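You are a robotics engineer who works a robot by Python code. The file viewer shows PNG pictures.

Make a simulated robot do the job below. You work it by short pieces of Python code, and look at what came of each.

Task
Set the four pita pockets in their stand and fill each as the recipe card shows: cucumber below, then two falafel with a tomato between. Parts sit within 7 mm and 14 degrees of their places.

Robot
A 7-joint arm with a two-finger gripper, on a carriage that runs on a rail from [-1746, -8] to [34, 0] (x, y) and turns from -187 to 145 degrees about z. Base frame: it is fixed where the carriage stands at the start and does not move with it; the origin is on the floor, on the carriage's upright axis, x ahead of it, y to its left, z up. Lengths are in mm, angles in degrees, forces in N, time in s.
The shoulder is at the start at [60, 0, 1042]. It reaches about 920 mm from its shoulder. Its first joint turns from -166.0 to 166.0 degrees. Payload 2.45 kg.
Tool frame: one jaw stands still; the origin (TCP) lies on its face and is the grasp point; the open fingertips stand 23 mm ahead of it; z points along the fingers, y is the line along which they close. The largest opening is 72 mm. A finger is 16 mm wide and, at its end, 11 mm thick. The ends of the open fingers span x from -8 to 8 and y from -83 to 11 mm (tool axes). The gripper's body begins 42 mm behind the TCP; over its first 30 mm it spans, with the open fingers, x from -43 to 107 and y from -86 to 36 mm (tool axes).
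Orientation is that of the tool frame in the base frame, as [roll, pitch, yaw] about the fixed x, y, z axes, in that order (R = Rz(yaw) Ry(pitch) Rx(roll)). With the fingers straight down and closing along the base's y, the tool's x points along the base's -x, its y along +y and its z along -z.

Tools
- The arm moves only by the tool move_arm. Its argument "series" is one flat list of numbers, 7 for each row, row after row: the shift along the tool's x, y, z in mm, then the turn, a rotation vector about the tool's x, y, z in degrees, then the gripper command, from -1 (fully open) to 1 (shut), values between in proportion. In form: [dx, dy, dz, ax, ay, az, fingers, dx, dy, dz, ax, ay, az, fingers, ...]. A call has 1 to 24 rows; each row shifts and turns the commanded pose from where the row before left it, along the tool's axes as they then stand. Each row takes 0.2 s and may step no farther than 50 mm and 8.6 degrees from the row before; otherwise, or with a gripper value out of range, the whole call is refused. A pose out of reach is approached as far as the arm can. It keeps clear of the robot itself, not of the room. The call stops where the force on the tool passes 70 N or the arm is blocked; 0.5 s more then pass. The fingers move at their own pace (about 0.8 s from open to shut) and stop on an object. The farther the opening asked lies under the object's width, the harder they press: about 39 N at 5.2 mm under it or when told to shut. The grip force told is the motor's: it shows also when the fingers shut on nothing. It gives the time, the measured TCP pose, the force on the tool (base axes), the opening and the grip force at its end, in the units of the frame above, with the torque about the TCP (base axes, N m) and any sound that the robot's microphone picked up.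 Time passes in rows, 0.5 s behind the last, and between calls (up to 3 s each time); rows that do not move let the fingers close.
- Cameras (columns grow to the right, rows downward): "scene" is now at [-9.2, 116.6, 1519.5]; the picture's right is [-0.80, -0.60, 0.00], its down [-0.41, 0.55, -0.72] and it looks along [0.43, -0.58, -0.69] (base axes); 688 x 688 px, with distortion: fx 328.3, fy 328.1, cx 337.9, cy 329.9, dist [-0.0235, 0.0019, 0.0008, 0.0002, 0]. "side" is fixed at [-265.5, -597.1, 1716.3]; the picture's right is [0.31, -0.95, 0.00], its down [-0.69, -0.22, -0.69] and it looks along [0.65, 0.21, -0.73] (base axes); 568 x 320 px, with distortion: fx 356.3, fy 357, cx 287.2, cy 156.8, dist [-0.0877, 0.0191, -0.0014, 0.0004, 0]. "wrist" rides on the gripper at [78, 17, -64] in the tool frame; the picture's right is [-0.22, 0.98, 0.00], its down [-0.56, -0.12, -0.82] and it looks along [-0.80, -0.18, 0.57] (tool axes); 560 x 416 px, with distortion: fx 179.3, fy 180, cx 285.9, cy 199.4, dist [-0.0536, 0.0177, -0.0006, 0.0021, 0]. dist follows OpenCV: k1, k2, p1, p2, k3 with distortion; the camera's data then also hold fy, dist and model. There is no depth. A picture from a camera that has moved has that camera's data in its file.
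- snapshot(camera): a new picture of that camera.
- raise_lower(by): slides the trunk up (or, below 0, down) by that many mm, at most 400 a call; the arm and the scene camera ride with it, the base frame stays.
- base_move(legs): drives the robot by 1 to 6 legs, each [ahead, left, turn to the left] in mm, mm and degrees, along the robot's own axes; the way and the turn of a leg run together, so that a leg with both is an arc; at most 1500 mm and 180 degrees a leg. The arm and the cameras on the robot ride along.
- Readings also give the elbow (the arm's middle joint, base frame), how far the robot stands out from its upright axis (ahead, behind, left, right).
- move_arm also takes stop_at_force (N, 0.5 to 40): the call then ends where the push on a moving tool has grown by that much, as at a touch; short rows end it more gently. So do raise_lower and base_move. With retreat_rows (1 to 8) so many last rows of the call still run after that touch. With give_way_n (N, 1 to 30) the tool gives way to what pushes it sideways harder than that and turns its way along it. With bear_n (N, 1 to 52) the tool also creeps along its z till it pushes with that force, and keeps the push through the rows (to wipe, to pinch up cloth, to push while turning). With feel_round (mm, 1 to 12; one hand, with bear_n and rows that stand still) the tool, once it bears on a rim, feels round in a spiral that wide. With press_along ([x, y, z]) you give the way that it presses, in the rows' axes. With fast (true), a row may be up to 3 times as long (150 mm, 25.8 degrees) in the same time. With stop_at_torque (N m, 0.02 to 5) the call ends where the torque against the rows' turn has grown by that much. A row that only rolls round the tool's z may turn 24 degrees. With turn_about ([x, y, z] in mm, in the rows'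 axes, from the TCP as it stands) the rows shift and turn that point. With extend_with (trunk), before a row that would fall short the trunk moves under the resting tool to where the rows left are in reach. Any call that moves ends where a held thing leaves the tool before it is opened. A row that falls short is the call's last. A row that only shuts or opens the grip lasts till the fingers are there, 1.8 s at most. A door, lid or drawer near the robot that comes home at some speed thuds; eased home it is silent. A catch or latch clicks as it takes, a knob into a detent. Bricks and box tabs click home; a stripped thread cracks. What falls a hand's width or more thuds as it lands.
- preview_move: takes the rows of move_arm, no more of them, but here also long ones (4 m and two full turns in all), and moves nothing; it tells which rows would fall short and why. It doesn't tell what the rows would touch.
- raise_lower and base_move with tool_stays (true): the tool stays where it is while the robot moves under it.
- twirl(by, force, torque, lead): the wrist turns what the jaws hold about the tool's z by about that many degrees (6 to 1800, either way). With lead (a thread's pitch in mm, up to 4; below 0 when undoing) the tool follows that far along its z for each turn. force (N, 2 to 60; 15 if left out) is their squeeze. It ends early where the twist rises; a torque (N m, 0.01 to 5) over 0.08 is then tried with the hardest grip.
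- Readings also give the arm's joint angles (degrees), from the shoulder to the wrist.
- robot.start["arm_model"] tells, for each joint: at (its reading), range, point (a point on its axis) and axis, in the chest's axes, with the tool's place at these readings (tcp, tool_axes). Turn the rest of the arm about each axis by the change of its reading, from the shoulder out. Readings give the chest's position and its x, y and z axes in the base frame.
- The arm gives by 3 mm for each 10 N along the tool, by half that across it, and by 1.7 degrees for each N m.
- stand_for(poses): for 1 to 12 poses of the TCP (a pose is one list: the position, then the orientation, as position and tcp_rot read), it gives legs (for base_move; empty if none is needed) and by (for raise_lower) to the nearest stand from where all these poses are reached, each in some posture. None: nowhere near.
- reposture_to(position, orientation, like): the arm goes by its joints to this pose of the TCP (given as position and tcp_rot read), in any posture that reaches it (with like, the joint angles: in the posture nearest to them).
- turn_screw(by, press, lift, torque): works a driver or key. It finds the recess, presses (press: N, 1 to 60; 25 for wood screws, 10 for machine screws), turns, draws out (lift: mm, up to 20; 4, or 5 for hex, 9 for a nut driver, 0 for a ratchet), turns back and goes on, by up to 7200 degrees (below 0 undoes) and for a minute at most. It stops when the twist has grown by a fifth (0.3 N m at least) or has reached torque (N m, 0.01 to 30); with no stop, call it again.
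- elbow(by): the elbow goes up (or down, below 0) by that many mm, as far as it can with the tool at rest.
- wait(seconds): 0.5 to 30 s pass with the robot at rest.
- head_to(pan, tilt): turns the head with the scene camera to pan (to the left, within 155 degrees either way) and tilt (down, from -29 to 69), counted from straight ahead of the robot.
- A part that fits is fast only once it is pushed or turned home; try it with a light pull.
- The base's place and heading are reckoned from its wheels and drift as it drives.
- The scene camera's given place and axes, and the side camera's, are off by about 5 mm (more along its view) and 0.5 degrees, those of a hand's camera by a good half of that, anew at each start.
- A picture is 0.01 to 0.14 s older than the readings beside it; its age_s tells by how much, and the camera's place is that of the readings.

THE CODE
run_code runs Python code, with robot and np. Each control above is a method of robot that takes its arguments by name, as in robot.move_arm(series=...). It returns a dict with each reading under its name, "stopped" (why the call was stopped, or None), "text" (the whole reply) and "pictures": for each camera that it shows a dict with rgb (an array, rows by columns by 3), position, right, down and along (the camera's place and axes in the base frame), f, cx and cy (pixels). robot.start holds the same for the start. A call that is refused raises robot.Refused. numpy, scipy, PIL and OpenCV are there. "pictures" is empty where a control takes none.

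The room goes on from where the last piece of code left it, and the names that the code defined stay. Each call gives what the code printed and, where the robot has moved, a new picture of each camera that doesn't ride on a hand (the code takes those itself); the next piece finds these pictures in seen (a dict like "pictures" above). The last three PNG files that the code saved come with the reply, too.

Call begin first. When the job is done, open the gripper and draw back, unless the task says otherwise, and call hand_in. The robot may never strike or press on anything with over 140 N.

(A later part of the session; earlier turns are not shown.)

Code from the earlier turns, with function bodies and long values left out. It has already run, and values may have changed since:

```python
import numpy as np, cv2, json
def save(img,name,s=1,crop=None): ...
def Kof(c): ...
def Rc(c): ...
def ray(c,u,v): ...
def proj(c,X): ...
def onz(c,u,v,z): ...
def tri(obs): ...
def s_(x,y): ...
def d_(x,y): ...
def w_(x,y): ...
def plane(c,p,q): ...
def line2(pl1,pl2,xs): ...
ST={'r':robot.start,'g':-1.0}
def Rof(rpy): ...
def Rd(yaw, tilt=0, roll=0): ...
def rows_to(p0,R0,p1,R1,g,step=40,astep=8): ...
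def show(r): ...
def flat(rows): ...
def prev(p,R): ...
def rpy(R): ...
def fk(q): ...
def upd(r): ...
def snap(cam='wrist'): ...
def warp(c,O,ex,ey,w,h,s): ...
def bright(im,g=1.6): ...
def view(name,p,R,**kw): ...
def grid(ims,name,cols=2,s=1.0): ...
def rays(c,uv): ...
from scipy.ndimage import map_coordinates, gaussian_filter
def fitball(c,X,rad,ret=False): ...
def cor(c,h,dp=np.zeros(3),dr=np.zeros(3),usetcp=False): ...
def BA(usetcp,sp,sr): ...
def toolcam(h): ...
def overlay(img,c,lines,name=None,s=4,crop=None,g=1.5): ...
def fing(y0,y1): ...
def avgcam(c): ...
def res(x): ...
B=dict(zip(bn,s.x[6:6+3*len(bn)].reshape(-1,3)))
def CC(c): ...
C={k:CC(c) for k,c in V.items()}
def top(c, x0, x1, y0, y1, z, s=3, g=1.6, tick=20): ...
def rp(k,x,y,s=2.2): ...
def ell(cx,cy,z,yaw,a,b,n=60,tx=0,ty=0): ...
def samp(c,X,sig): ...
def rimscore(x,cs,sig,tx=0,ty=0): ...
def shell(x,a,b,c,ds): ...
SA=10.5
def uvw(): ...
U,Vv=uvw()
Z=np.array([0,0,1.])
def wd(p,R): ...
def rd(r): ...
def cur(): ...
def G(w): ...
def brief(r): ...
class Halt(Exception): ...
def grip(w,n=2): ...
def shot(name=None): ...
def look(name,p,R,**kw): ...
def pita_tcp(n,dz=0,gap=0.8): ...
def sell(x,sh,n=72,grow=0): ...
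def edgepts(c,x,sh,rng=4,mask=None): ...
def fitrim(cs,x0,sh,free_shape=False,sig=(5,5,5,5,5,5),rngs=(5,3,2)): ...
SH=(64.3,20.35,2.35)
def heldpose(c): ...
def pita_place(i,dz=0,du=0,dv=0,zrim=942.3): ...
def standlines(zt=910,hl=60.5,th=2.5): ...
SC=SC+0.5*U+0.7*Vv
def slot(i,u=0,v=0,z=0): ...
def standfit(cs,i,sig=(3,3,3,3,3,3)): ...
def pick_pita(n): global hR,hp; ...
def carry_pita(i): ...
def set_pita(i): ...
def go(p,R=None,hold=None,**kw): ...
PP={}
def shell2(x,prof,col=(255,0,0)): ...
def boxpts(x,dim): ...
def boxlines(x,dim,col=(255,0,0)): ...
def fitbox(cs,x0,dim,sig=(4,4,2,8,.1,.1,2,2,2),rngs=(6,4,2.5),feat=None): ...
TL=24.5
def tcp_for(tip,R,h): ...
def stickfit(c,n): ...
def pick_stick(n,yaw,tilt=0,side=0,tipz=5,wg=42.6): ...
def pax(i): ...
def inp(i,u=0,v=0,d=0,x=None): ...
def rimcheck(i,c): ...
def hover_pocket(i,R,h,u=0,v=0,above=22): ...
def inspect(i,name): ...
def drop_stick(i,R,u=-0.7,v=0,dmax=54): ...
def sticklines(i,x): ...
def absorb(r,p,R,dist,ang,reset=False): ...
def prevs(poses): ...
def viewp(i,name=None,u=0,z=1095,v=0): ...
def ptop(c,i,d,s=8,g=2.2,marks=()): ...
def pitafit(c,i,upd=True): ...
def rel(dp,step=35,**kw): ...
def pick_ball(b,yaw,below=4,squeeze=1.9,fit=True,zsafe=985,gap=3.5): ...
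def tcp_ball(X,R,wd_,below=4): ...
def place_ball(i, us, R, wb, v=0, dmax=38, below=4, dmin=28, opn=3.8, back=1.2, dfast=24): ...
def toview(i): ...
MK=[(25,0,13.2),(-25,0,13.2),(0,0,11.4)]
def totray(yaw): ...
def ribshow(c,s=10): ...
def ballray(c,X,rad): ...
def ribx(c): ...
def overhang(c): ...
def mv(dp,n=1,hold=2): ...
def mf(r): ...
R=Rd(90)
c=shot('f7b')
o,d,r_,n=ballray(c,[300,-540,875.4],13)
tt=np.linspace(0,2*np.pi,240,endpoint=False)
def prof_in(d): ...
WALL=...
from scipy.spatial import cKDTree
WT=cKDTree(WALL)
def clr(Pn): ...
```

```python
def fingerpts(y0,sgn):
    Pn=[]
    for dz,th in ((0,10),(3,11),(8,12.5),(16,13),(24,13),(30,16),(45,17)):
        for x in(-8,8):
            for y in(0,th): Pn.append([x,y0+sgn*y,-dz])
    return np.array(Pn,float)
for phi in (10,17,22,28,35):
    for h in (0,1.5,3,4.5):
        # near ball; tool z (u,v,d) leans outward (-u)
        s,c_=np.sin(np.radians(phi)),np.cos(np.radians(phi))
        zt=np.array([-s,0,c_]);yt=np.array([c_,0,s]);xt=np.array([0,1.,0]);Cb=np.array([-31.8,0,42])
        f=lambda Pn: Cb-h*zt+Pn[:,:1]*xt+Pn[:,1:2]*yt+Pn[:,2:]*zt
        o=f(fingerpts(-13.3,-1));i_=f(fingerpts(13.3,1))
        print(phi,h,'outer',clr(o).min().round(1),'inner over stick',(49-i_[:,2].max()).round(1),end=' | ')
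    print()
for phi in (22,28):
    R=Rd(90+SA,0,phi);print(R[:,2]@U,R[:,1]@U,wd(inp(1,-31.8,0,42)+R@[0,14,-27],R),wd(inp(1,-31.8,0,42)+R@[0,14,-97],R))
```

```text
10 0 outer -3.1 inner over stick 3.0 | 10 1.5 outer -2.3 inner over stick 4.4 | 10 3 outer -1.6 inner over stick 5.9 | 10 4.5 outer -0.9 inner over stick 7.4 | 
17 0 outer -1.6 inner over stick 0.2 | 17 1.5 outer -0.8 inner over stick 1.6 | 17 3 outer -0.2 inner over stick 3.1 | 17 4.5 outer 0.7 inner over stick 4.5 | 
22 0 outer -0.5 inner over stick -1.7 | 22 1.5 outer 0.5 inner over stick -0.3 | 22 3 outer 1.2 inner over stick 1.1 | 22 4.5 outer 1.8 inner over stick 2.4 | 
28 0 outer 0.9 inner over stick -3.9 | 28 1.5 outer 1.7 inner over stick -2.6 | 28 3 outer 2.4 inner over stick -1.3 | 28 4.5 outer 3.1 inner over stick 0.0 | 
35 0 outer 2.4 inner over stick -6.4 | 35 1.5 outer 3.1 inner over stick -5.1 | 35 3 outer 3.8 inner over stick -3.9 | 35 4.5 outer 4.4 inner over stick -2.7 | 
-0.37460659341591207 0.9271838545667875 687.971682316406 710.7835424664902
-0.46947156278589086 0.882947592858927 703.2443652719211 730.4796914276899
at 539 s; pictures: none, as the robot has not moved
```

```python
def pframe(x):
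    a=np.radians(x[3]);return np.array(x[:3]),np.array([[np.cos(a),-np.sin(a),0],[np.sin(a),np.cos(a),0],[0,0,-1.]])
def p2b(x,q): o,M=pframe(x);return o+M@np.array(q,float)
def b2p(x,X): o,M=pframe(x);return M.T@(np.array(X)-o)
def fixrim(i,x0=None,name='hov'):
    P_=ST['P'];ST['P']=0;c=shot(name);ST['P']=P_
    x,_,e,n=fitrim([c],PP[i] if x0 is None else x0,SH,sig=(3,3,2,1.5,.3,.3),rngs=(5,3,2))
    assert n>20 and e<0.6,(n,e)
    return x,c,e,n
def mvto(p,step=10,hold=2,**kw):
    p0,R=cur();dp=np.array(p,float)-p0;n=int(max(1,np.ceil(np.linalg.norm(dp)/step)))
    rows=[list(R.T@dp/n)+[0,0,0,ST['g']]]*n+[[0,0,0,0,0,0,ST['g']]]*hold
    r=robot.move_arm(series=flat(rows),**kw);ST['r']=r;ST['p']=p0+dp
    if r['stopped']:
        ST['p']=np.array(r['position'],float);brief(r)
    return r
go([330,-520,1010],q=True)
R=Rd(90+PP[1][3],0,22)
go(slot(1,-30,10,1030),R,w=28.2,q=True)
def res_tcp(x,q,R,back=0,yo=13.9,h=3): return p2b(x,q)+R@[0,yo,-TL-h-back]
Q=[-31.8,0.0,42]
go(res_tcp(PP[1],Q,R,70),R)
x,c,e,n=fixrim(1);print(x-PP[1],e,n)
mvto(res_tcp(x,Q,R,30));x,c,e,n=fixrim(1,x);p,R1=cur()
print('ball in tool',R1.T@(p2b(x,Q)-p),e,n,ST['r']['width'])
overlay(c['rgb'],c,[(sell(x,SH),(255,0,0)),([p2b(x,Q)],(0,255,0))],'w.png',3,(100,40,460,260),2);
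```

```text
t 543.8 pos [650.8, -360.5, 988.6] F [-0.5, 0.0, -0.8] w 27.9 gf 0.1 J [6, 70, 36, 40, -84, 118, 26] 
[-2.1  -1.3  -0.74  0.08  0.09  0.03] 0.11584242065796656 69
ball in tool [  0.73 -14.69  56.99] 0.10602833643649064 63 27.9
at 545 s; pictures: scene, side, w.png
```

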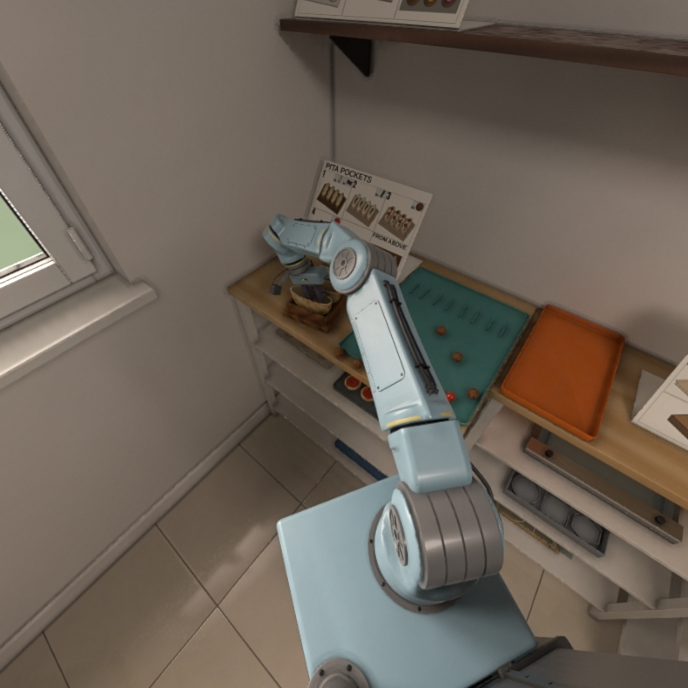

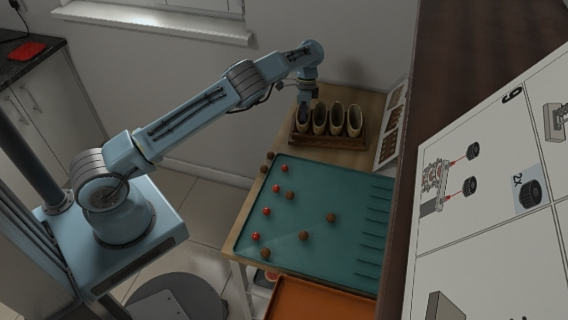

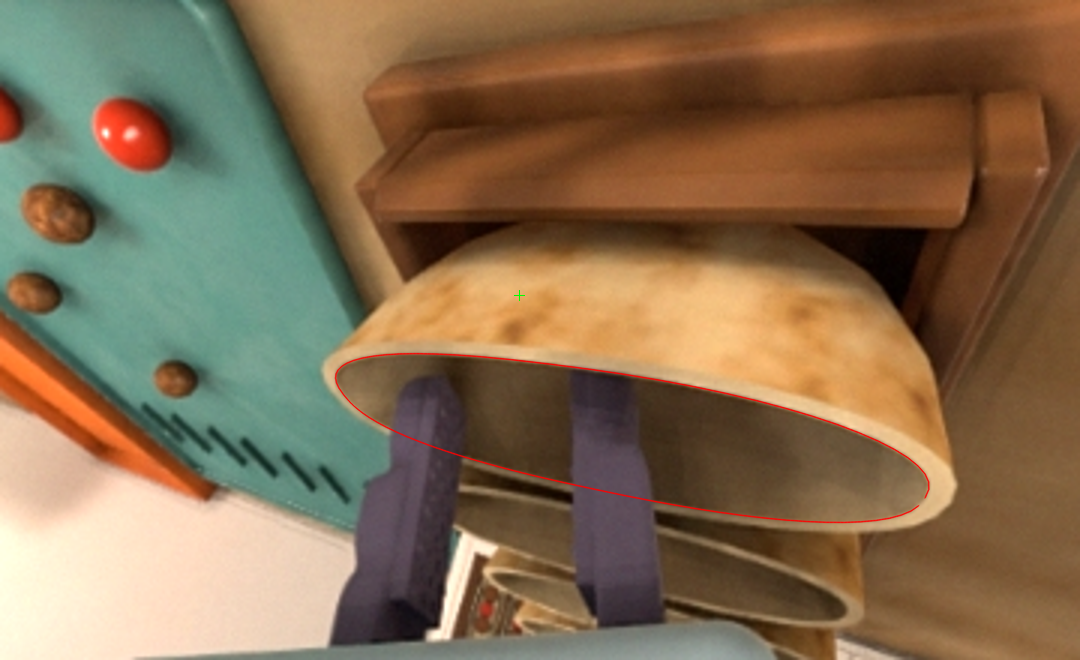

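```python
r=mvto(res_tcp(x,Q,R,12),step=6);x,c,e,n=fixrim(1,x);p,R1=cur();print('ball in tool',R1.T@(p2b(x,Q)-p),e,n,mf(r))
r=mvto(res_tcp(x,Q,R,0),step=1.2,hold=0,stop_at_force=2);brief(r)
x2,c,e,n=fixrim(1,x);p,R1=cur();print('ball in tool',R1.T@(p2b(x2,Q)-p),e,n,'pita moved',x2-x)
r=grip(22.3,5);print(mf(r))
x2,c,e,n=fixrim(1,x2);print('ball in tool',R1.T@(p2b(x2,Q)-p),e,n)
overlay(c['rgb'],c,[(sell(x2,SH),(255,0,0))],'w.png',3,(100,40,460,260),2);
```

```text
ball in tool [  0.08 -14.08  39.93] 0.12589649492191454 62 [0.1, -0.32, -0.07]
t 548.9 pos [620.6, -369.0, 925.0] F [0.3, 0.8, -0.3] w 27.9 gf 0.2 J [13, 72, 41, 53, -83, 106, 39] 
ball in tool [ -0.66 -13.19  28.2 ] 0.1588596108925849 61 pita moved [ 0.65 -1.46 -0.91 -1.67  1.2  -0.36]
t 550.2 pos [620.5, -368.9, 925.0] F [-1.5, -0.2, -0.2] w 24.5 gf 14.4 J [13, 72, 41, 53, -83, 106, 39] 
[-0.05, -0.04, 0.01]
ball in tool [  0.53 -13.24  28.22] 0.15096583823540177 61
at 550 s; pictures: scene, side, w.png
```

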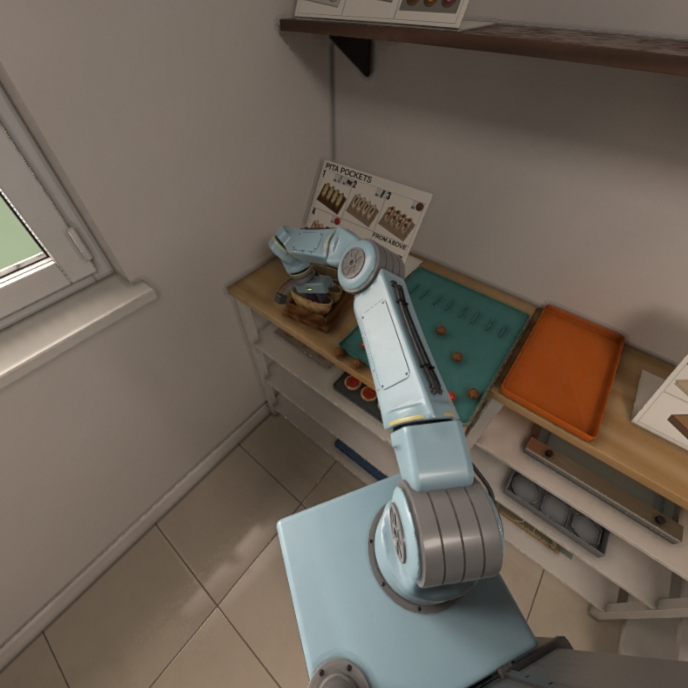

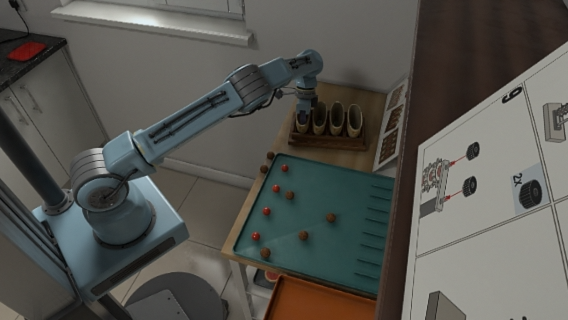

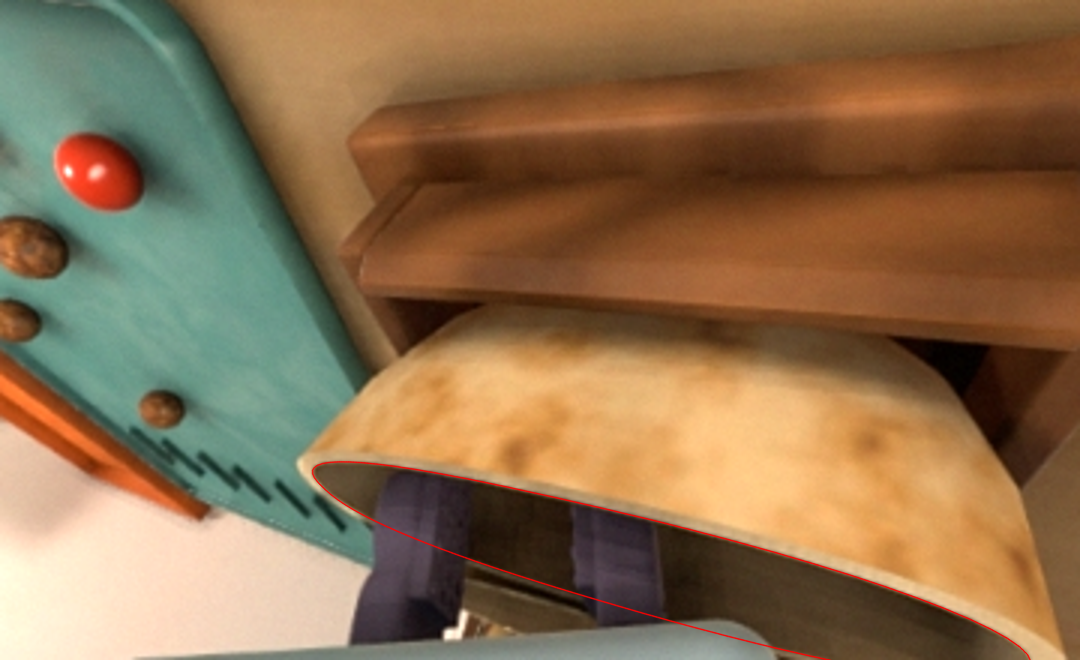

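```python
r=mvto(res_tcp(x2,Q,R,12),step=2);brief(r);r=mvto(res_tcp(x2,Q,R,72),step=10);brief(r)
c=shot();o1=bright(c['rgb'],1.8)[40:240,140:420]
ST['P']=1.0
rel([-20,0,30],q=True)
R=Rd(100);go([480,-480,1000],R,q=True)
go(tcp_ball([380,-520,915],R,24.5,-2),R,q=True);go(tcp_ball([380,-520,883],R,24.5,-2),R,q=True)
c=shot();o2=bright(c['rgb'],1.8)[40:240,140:420]
r=go(tcp_ball([380,-520,871],R,24.5,-2),R,step=1,stop_at_force=1.8)
grip(33,4);mv([2,0,0],2);mv([0,0,45],3);c=shot('f4b')
o,d,r_,n=ballray(c,[380,-520,875.4],13);B['f4']=o+d*(875.4-o[2])/d[2];print(B['f4'],r_,n)
grid([o1,o2],'w.png',2,2.6)
go([480,-450,1020],Rd(60),q=True);toview(1);c=viewp(1);pitafit(c,1);grid([ptop(c,1,49,8,2.8,[(0,0)]),ptop(c,1,36,8,2.8,MK)],'g.png',1)
```

```text
t 551.9 pos [626.3, -366.0, 933.3] F [0.4, -0.1, -0.2] w 24.5 gf 13.9 J [12, 71, 40, 52, -83, 107, 37] 
t 553.6 pos [647.6, -361.7, 990.3] F [-0.7, -0.6, 0.4] w 24.5 gf 14.5 J [6, 70, 36, 41, -83, 118, 26] 
   err [ 1.9  -0.61  0.44] [ 0.02  0.   -0.01]
t 561.1 pos [392.4, -516.4, 904.3] F [-0.2, 0.0, 0.9] w 24.5 gf 14.1 J [57, 66, 54, 88, -79, 68, 46] STOP stopped in row 10: the force on the tool changed by as much as was asked; the commanded pose now lies on the row's line, as far along as the tool got
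   err [0.34 1.47 6.79] [ 0.39  0.07 -0.2 ]
t 562.3 pos [391.7, -516.9, 903.8] F [-0.4, 0.1, 0.2] w 33.1 gf 0.0 J [57, 66, 54, 89, -80, 68, 46] 
[ 380.03 -513.22  875.4 ] 13.789340255219615 72
pita 1 u,v,z [ -0.17   1.11 944.99] yaw 0.3 0.12 51
at 569 s; pictures: scene, side, w.png, g.png
```

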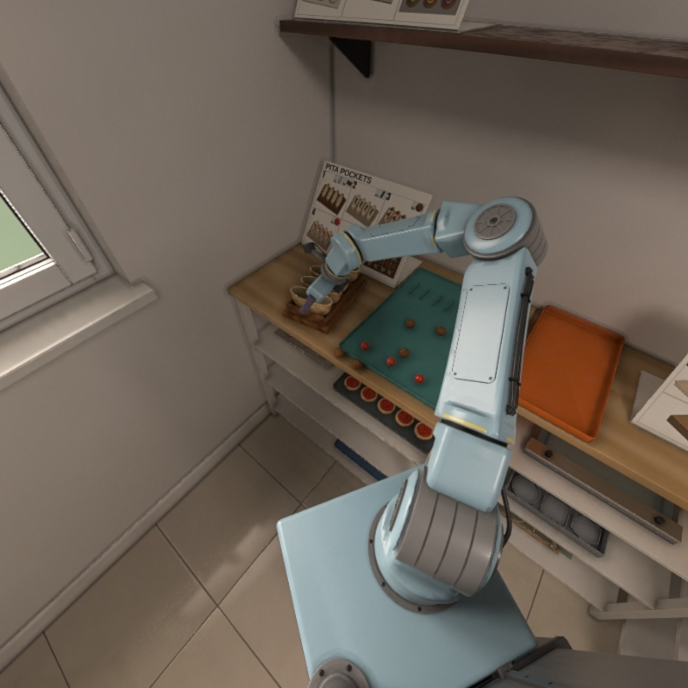

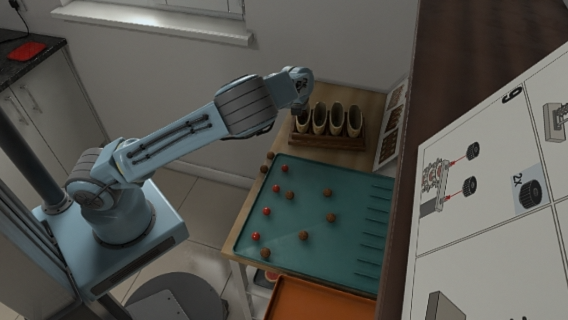

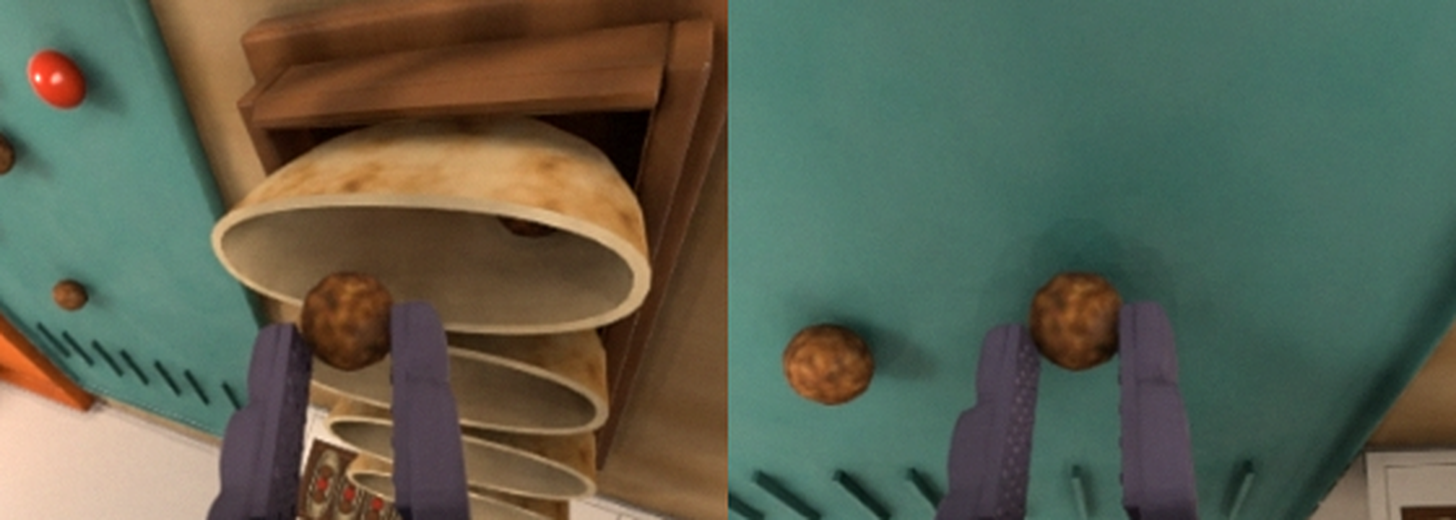

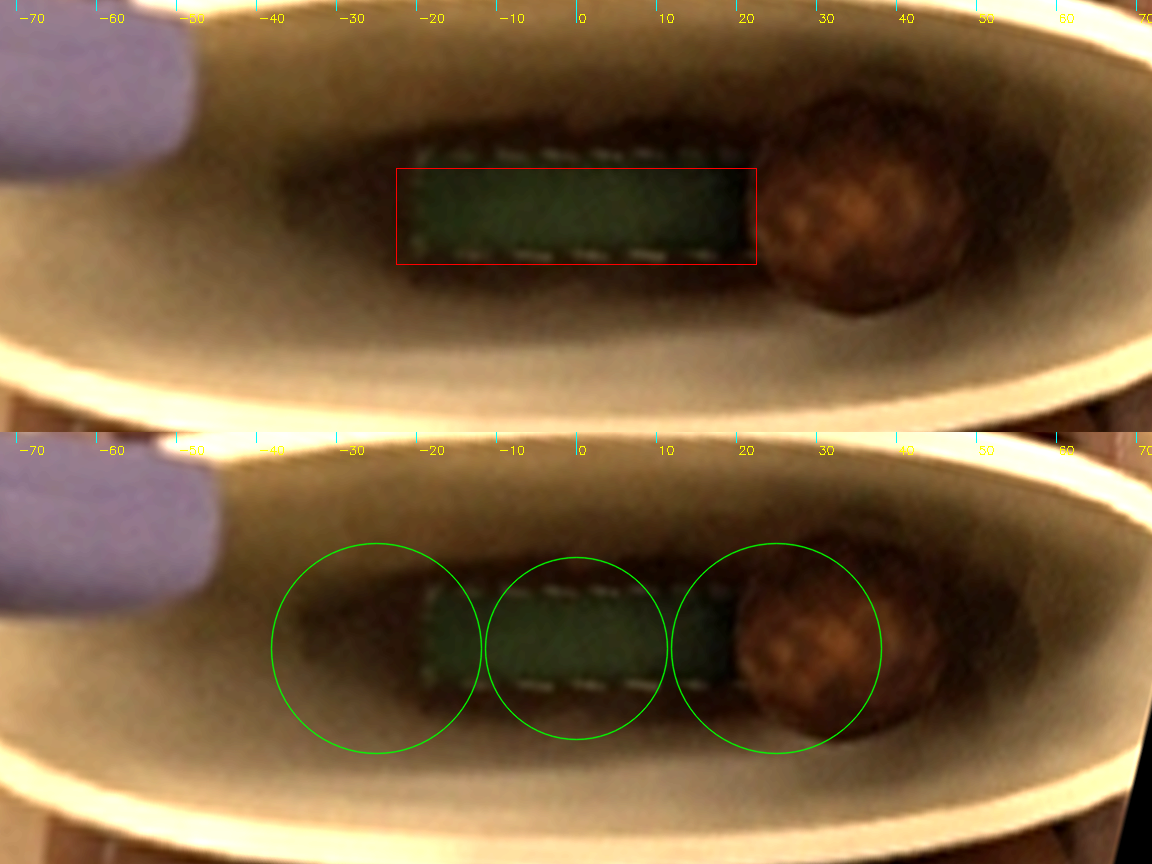

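```python
def turn_to(yaw,i=1,z=1030):
    p,R=cur();y0=np.degrees(np.arctan2(R[1,0],R[0,0]))%360
    if y0>340:y0-=360
    if p[2]<1010: go([p[0],p[1],1015],q=True)
    n=int(np.ceil(abs(yaw-y0)/100))
    for k in range(1,n):
        go(slot(min(i,2),-45,0,z),Rd(y0+(yaw-y0)*k/n),q=True,astep=8)
def rescue(i,Q,R,h=3,wopen=28.4):
    turn_to(np.degrees(np.arctan2(R[1,0],R[0,0]))%360,i)
    t=res_tcp(PP[i],Q,R,70,h=h);go([t[0]-10,t[1]+10,1020],R,w=wopen,q=True);go(t,R,q=True)
    x,c,e,n=fixrim(i)
    mvto(res_tcp(x,Q,R,30,h=h));x,c,e,n=fixrim(i,x)
    mvto(res_tcp(x,Q,R,12,h=h),step=6);x,c,e,n=fixrim(i,x);p,R1=cur();print('ball in tool',R1.T@(p2b(x,Q)-p))
    r=mvto(res_tcp(x,Q,R,0,h=h),step=1.2,hold=0,stop_at_force=2)
    x2,c,e,n=fixrim(i,x);p,R1=cur();print('ball in tool',R1.T@(p2b(x2,Q)-p),'pita moved',x2-x)
    r=grip(22.3,5)
    r=mvto(p-12*R[:,2],step=2);r=mvto(p-72*R[:,2],step=10);brief(r)
    ST['P']=1.0;c=shot();return bright(c['rgb'],1.8)[40:240,140:420],r['grasp_force']>3
def putdown(b,xy,yaw,below=-2):
    rel([-15,0,30],q=True);R=Rd(yaw);w_=ST['r']['width']
    go([480,-480,1010],R,q=True)
    go(tcp_ball([*xy,915],R,w_,below),R,q=True);go(tcp_ball([*xy,883],R,w_,below),R,q=True)
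    r=go(tcp_ball([*xy,871],R,w_,below),R,step=1,stop_at_force=1.8,q=True)
    grip(33,4);mv(2*R[:,1],2);mv([0,0,45],3);c=shot()
    o,d,r_,n=ballray(c,[*xy,875.4],13);B[b]=o+d*(875.4-o[2])/d[2];print(b,B[b],r_,n)
o,ok=rescue(1,[33.4,0,39.8],Rd(270+PP[1][3],0,25),h=2.7);save(o,'w.png',3)
if ok: putdown('f3',(420,-570),250)
```

```text
ball in tool [  2.09 -14.93  38.91]
ball in tool [ -0.67 -14.61  27.22] pita moved [ 0.48  1.15  0.33 -0.61  0.11  0.1 ]
t 586.3 pos [639.6, -364.1, 923.3] F [0.0, -0.2, -0.3] w 24.8 gf 16.8 J [40, 78, 72, 84, -90, 56, -106] 
t 589.9 pos [610.4, -371.6, 989.0] F [-0.3, -1.0, -0.6] w 24.8 gf 17.4 J [45, 72, 76, 89, -87, 60, -108] 
t 596.8 pos [406.8, -565.3, 902.2] F [-0.5, 0.0, -0.4] w 24.8 gf 17.0 J [55, 72, 58, 75, -85, 78, -114] STOP stopped in row 9: the force on the tool changed by as much as was asked; the commanded pose now lies on the row's line, as far along as the tool got
   err [-1.55  0.46  4.7 ] [ 0.07  0.19 -0.  ]
t 598.0 pos [406.9, -565.3, 902.2] F [0.0, -0.4, 0.8] w 32.5 gf 0.1 J [55, 72, 58, 75, -85, 78, -114] 
f3 [ 422.26 -574.4   875.4 ] 13.464120577348975 72
at 600 s; pictures: scene, side, w.png
```

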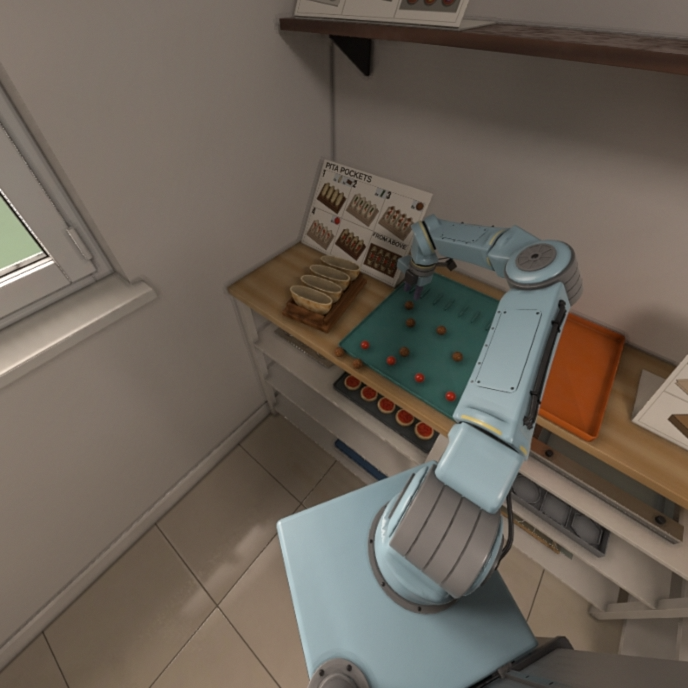

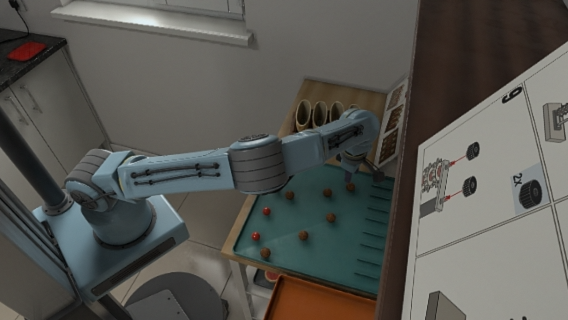

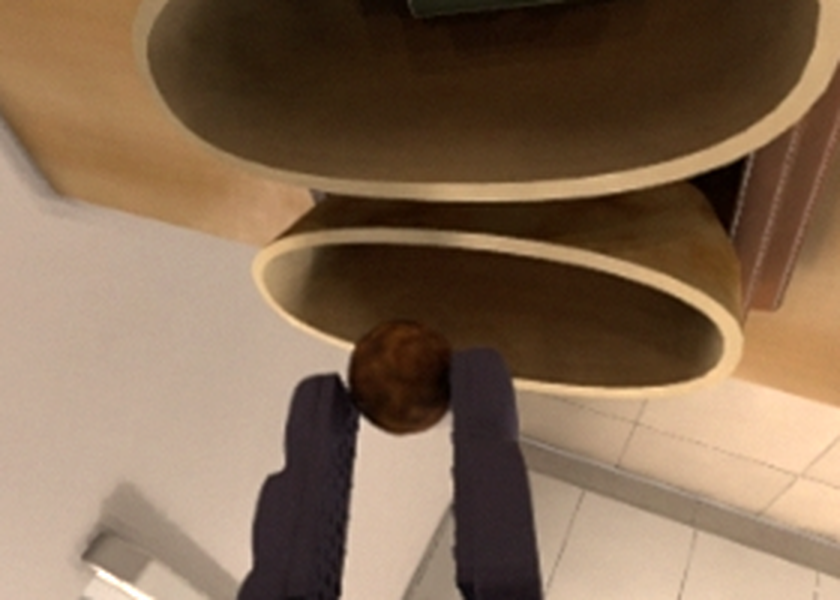

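```python
r=robot.elbow(by=150);brief(r);print(r['elbow']);ST['r']=r;ST['P']=1.5
turn_to(180)
X=np.array(B['t3']);R=Rd(180)
go(tcp_for(X+90*Z,R,15),R,w=31,q=True);c=look('t3a',tcp_for(X+40*Z,R,15),R,q=True)
o=fitball(c,X,11.3);X=onz(c,*o[0],X[2]);print(X)
save(bright(c['rgb'],1.4),'w.png',10,(245,105,305,165))
go(tcp_for(X+14*Z,R,15),R,q=True);r=go(tcp_for(X-4*Z,R,15),R,step=5,stop_at_force=2.5,q=True)
go(tcp_for(X-4*Z,R,11.6),R,q=True);r=grip(20.6,4);c1=shot()
grip(30,4);mv(2*R[:,1],2);mv([0,0,44],3);c=shot()
o=fitball(c,X,11.3);B['t3']=onz(c,*o[0],X[2]);print(B['t3'],B['t3']-X)
save(bright(c1['rgb'],1.4),'p.png',9,(235,130,325,210))
go([400,-420,1030],Rd(180),q=True)
names=[]
for k,(p,R) in enumerate([(slot(2,-60,-28,1040),Rd(190)),(slot(2,-50,-28,1000),Rd(190,-10)),(slot(1,0,10,1020),Rd(100)),(slot(1,-20,20,1000),Rd(140)),(slot(2,10,-20,1030),Rd(10,22)),(slot(1,20,0,1020),Rd(50,10))]):
    look('SS%d'%k,p,R,q=True);names.append('SS%d'%k)
go(slot(2,-40,0,1030),Rd(140),q=True);go(slot(2,-40,0,1030),Rd(230),q=True)
for k,(p,R) in enumerate([(slot(4,-30,0,1020),Rd(280,10,8)),(slot(4,-40,10,1000),Rd(240,8,10))]):
    look('SS%d'%(k+6),p,R,q=True);names.append('SS%d'%(k+6))
x0=np.r_[SC[:2],869,SA,0,0]
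z,e,m=fitbox([C[k] for k in names],x0,(157,256,18),sig=(3,3,1,1,.02,.02,2,2,1),rngs=(3,2,1.5),feat=lambda im:-np.log(im[...,1]+8)*60)
d=z[:3]-SC;print(z,d@U,d@Vv,e,m)
grid([overlay(C[k]['rgb'],C[k],boxlines(z[:6],z[6:],(0,255,0)),None,1.5,(0,0,560,230),1.8) for k in names],'g.png',2)
```

```text
t 602.2 pos [404.1, -564.4, 947.9] F [-0.1, -0.1, -0.1] w 32.5 gf 0.0 J [36, 54, 14, 75, -30, 60, -135] 
[232.5, -348.9, 1303.7]
   err [-2.08  1.08  1.06] [ 0.  0. -0.]
[ 262.98 -363.95  873.97]
t 610.8 pos [263.7, -354.3, 896.2] F [0.5, 0.3, 0.1] w 21.9 gf 10.0 J [29, 38, 0, 132, 0, 10, -65] 
t 612.0 pos [263.7, -354.3, 896.2] F [-0.2, 0.3, -0.3] w 30.0 gf 0.0 J [29, 38, 0, 132, 0, 10, -65] 
[ 263.29 -364.45  873.97] [ 0.31 -0.5   0.  ]
   err [ 0.57 -1.97  0.22] [ 0.29  0.33 -0.05]
[ 647.15 -448.88  870.27   10.9    -0.02    0.01  158.72  258.42   18.59] -0.2421492614846785 -0.12155346791773144 0.6730386279670163 631
at 639 s; pictures: scene, side, w.png, p.png, g.png
```

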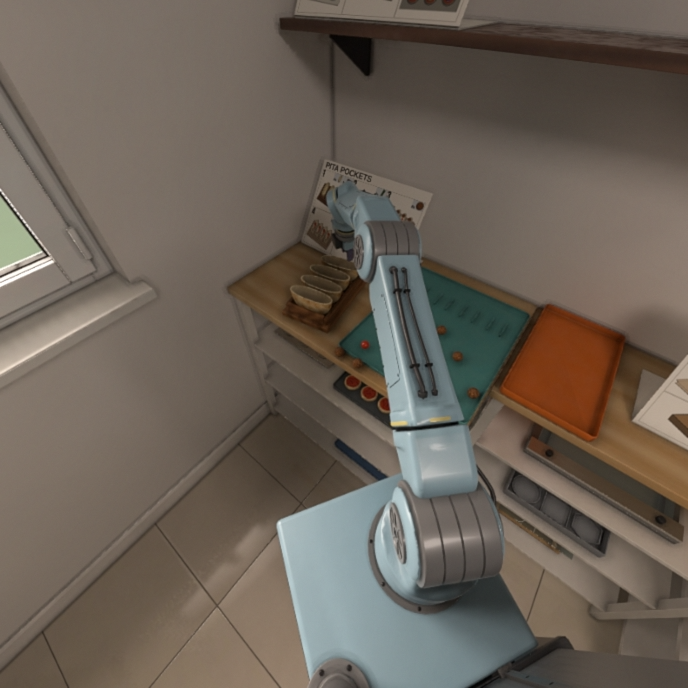

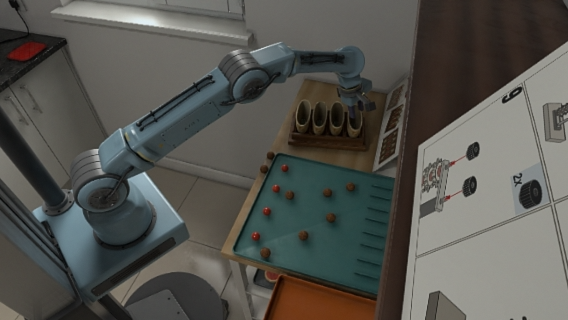

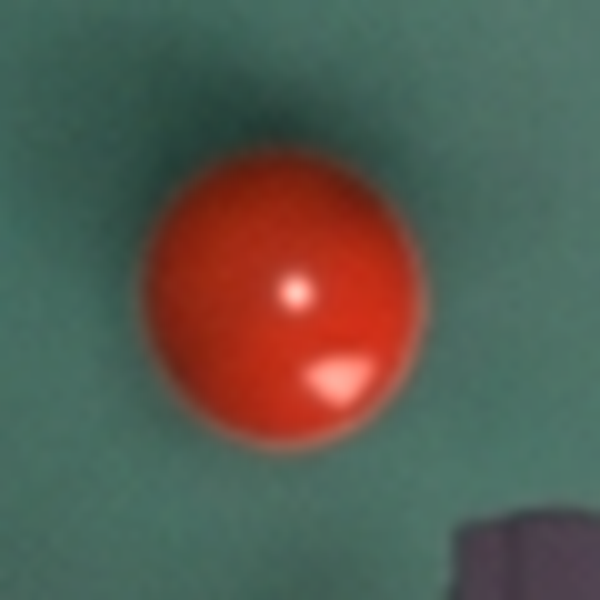

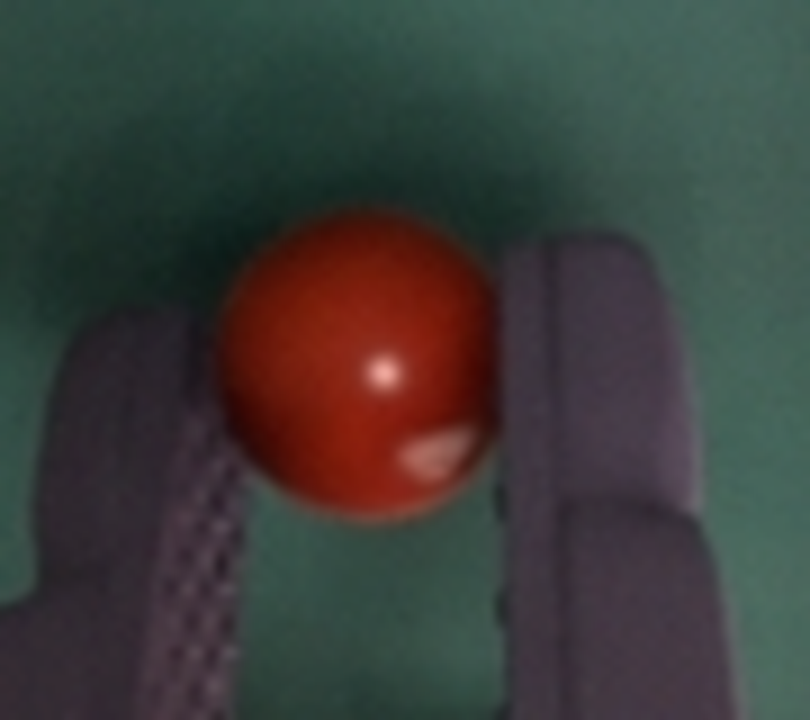

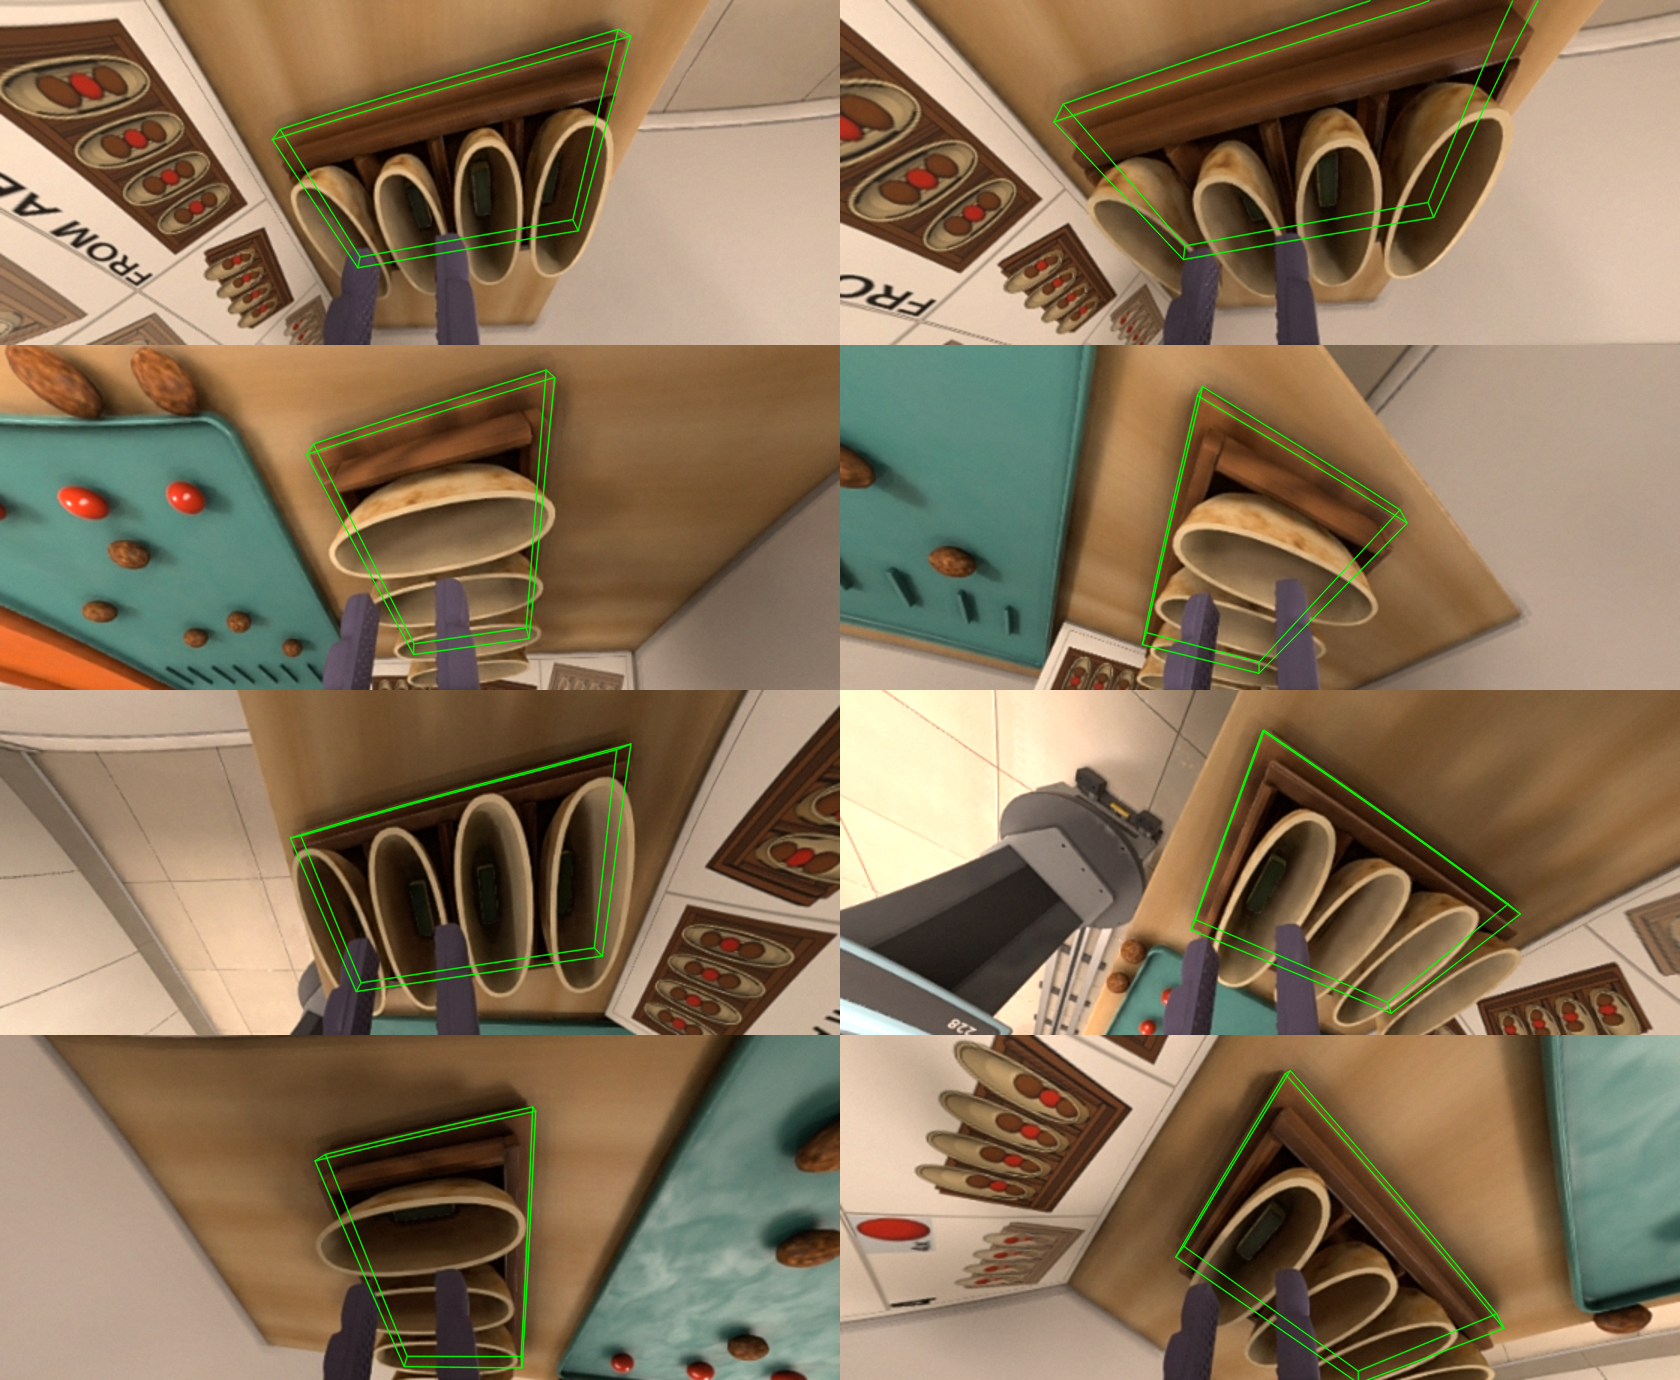

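```python
SC=np.array([647.2,-448.85,0]);SA=10.8;U,Vv=uvw()
def slot(i,u=0,v=0,z=0): return SC+U*u+Vv*(56.2*(2.5-i)+v)+Z*z
for i in (1,2,3,4):
    x,_,e,n=fitrim([C[k] for k in names],PP[i],SH,sig=(4,4,1,2,.1,.1));d=x[:3]-slot(i);print(i,np.array([d@U,d@Vv,d[2]]),round(x[3]-SA,1),round(e,2),n);PP[i][:2]=x[:2];PP[i][3]=x[3]
def ptop2(c,x,d,s=12,g=3,W=44,Hh=20,marks=()):
    o,M=pframe(x);O=p2b(x,[-W,Hh,d]);im=bright(warp(c,O,M[:,0],-M[:,1],2*W,2*Hh,s),g)
    for u in range(-40,41,5): cv2.line(im,(int((u+W)*s),0),(int((u+W)*s),8 if u%10 else 16),(0,255,255),1)
    for m in marks:
        if len(m)==3: cv2.circle(im,(int((m[0]+W)*s),int((Hh-m[1])*s)),int(m[2]*s),(0,255,0),1,cv2.LINE_AA)
        else: cv2.rectangle(im,(int((m[0]-22.75+W)*s),int((Hh-m[1]-6.2)*s)),(int((m[0]+22.75+W)*s),int((Hh-m[1]+6.2)*s)),(255,0,0),1)
    return im
def stickpos(c,x,d=49):
    # green top face against the brown pocket, in the pita's frame
    o,M=pframe(x);s=5;im=warp(c,p2b(x,[-32,12,d]),M[:,0],-M[:,1],64,24,s).astype(float)
    f=gaussian_filter((im[...,1]-im[...,0])/(im[...,1]+im[...,0]+4),2)
    def edges(pr,L,o):
        g=np.gradient(gaussian_filter(pr,2));n=len(pr);a=np.argmax(g[:n//2]);b=n//2+np.argmin(g[n//2:]);return a/s-o,b/s-o
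    a,b=edges(f[12*s-20:12*s+20].mean(0),45,32);c1,c2=edges(f[:,32*s-75:32*s+75].mean(1),12,12)
    return np.round([(a+b)/2,-(c1+c2)/2,b-a,c2-c1],2)
def survey(i,d=49,marks=((0,0),),u=0,z=1088):
    c=viewp(i,u=u,z=z);x,_,e,n=fitrim([c],PP[i],SH,sig=(4,4,2,2,.1,.1),rngs=(6,4,2));dd=x[:3]-slot(i)
    print('pita',i,np.array([dd@U,dd@Vv,dd[2]]),'yaw',round(x[3]-SA,1),round(e,2),n,'stick',stickpos(c,x));PP[i][:2]=x[:2];PP[i][3]=x[3]
    return c,x,ptop2(c,x,d,marks=marks)
turn_to(10);go(slot(1,-50,0,1020),Rd(SA,28),q=True)
SV={i:survey(i) for i in (1,2,3,4)};grid([SV[i][2] for i in SV],'g.png',2,0.8)
```

```text
1 [ -0.75   1.58 944.49] -0.6 0.45 521
2 [ -1.61   2.43 944.4 ] -0.7 0.5 451
3 [  2.57   1.4  944.27] -0.1 0.44 445
4 [ -2.64  -1.58 944.43] 1.1 0.51 468
pita 1 [ -0.26   1.44 944.77] yaw -0.6 0.09 48 stick [-0.6  0.2 45.6 13.6]
pita 2 [ -0.88   2.02 944.13] yaw -0.7 0.11 49 stick [ 1.4  0.1 46.4 14.2]
pita 3 [  2.73   1.21 944.52] yaw -0.1 0.11 48 stick [-1.7 -0.1 46.2 13.8]
pita 4 [ -2.49  -1.5  945.44] yaw 1.3 0.11 52 stick [ 2.6  0.4 46.4 13.6]
at 651 s; pictures: scene, side, g.png
```

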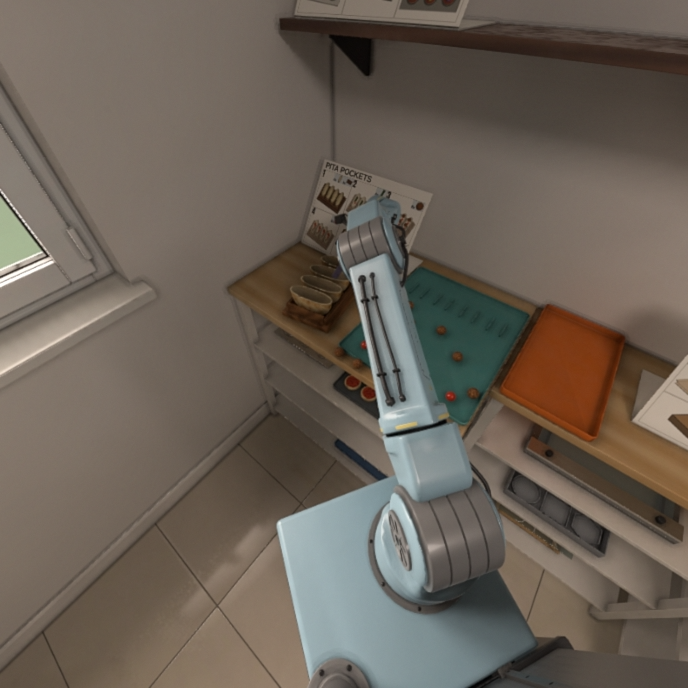

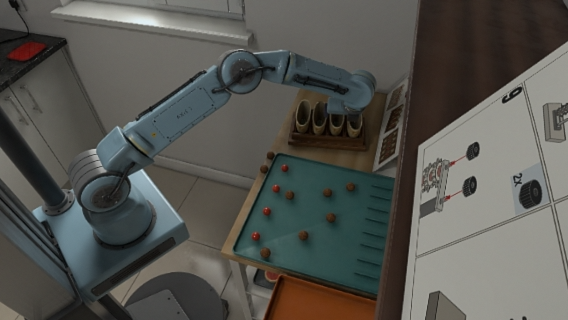

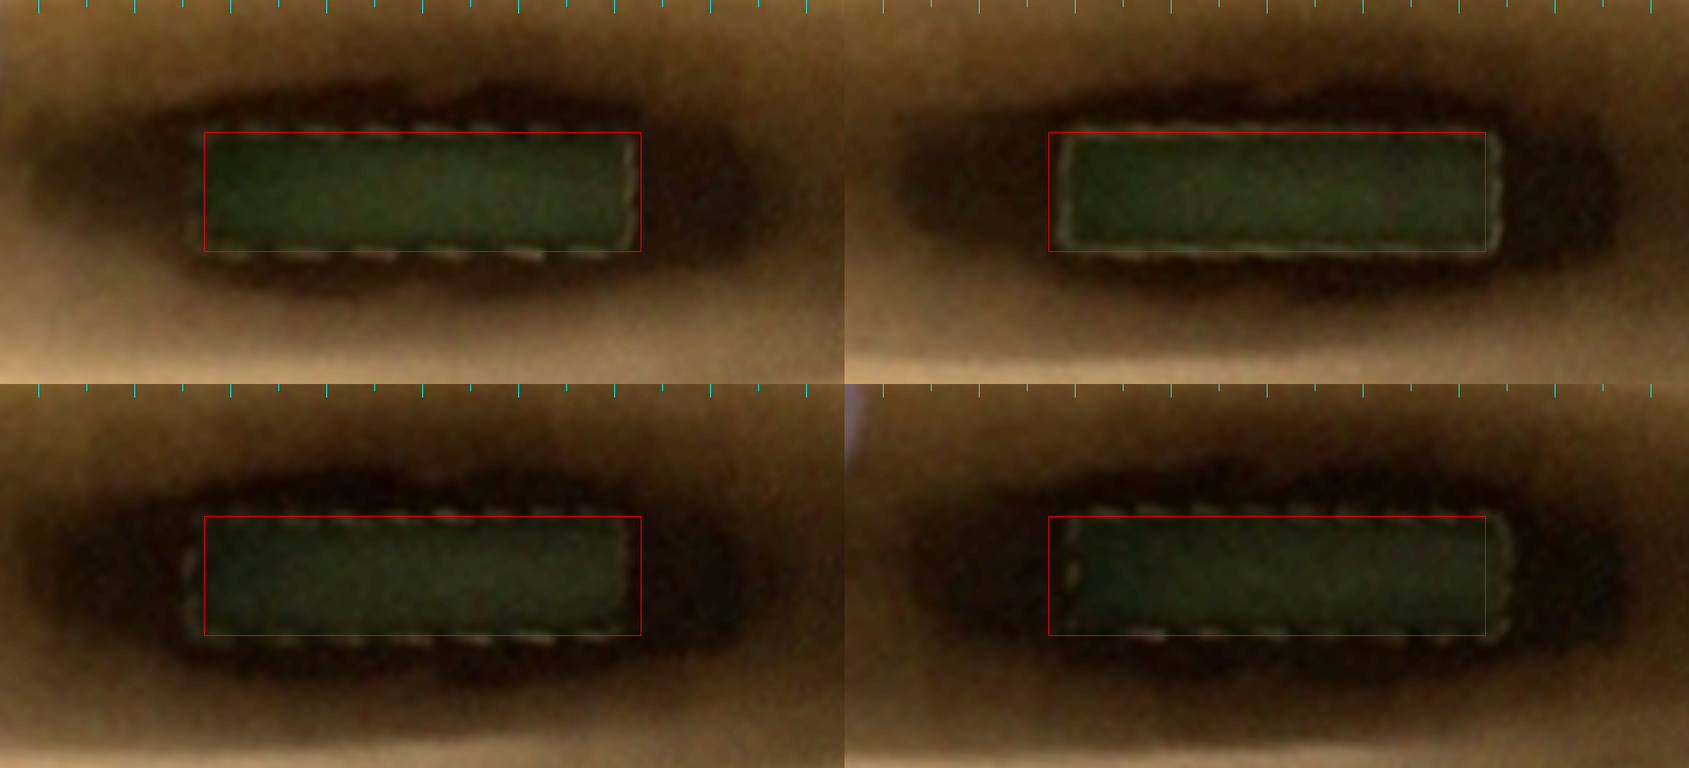

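```python
for q in ([37,8,51],[37,8,50.5],[35.2,8,53.5],[35.2,8,54.5]):print(q,clr(q))
def servo(i,x,q,R,yo,zo,tol=0.45,n=3,step=6,xo=0):
    # bring the tool point (xo,-yo,zo) to the pita point q, by the rim
    for k in range(n):
        r=mvto(p2b(x,q)+R@[-xo,yo,-zo],step=step)
        x,c,e,m=fixrim(i,x);p,R1=cur();err=b2p(x,p+R1@[xo,-yo,zo])-np.array(q)
        if np.abs(err[:2]).max()<tol:break
    print('  at',q,'err',err,'F',mf(r),'fit',round(e,2),m);return x,c,err
def enter(i,R,w,q,yo,zo,xo=0):
    turn_to(np.degrees(np.arctan2(R[1,0],R[0,0]))%360,i)
    t=p2b(PP[i],[q[0],q[1],-25])+R@[-xo,yo,-zo]
    go([t[0]-15,t[1]+12,max(1012,t[2]+10)],R,w=w,q=True);go(t,R,q=True)
    x,c,e,n=fixrim(i);assert np.linalg.norm(x[:2]-PP[i][:2])<4.5,x-PP[i];return x
R=Rd(270+PP[2][3])
x=enter(2,R,52,[0,0,0],26,TL);w0=ST['r']['width'];print(w0)
x,c,err=servo(2,x,[0,0,20],R,w0/2,TL,n=1,step=12)
x,c,err=servo(2,x,[0,0,44],R,w0/2,TL)
overlay(c['rgb'],c,[(sell(x,SH),(255,0,0)),(sell(PP[3],SH),(0,255,0))],'w.png',2.6,(40,0,520,260),2);
```

```text
[37, 8, 51] [0.85]
[37, 8, 50.5] [1.06]
[35.2, 8, 53.5] [0.43]
[35.2, 8, 54.5] [-0.31]
52.1
  at [0, 0, 20] err [-1.27  0.67  0.53] F [0.12, 0.08, -0.09] fit 0.11 61
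  at [0, 0, 44] err [0.41 0.38 0.7 ] F [-0.35, -0.21, -0.1] fit 0.14 61
at 665 s; pictures: scene, side, w.png
```

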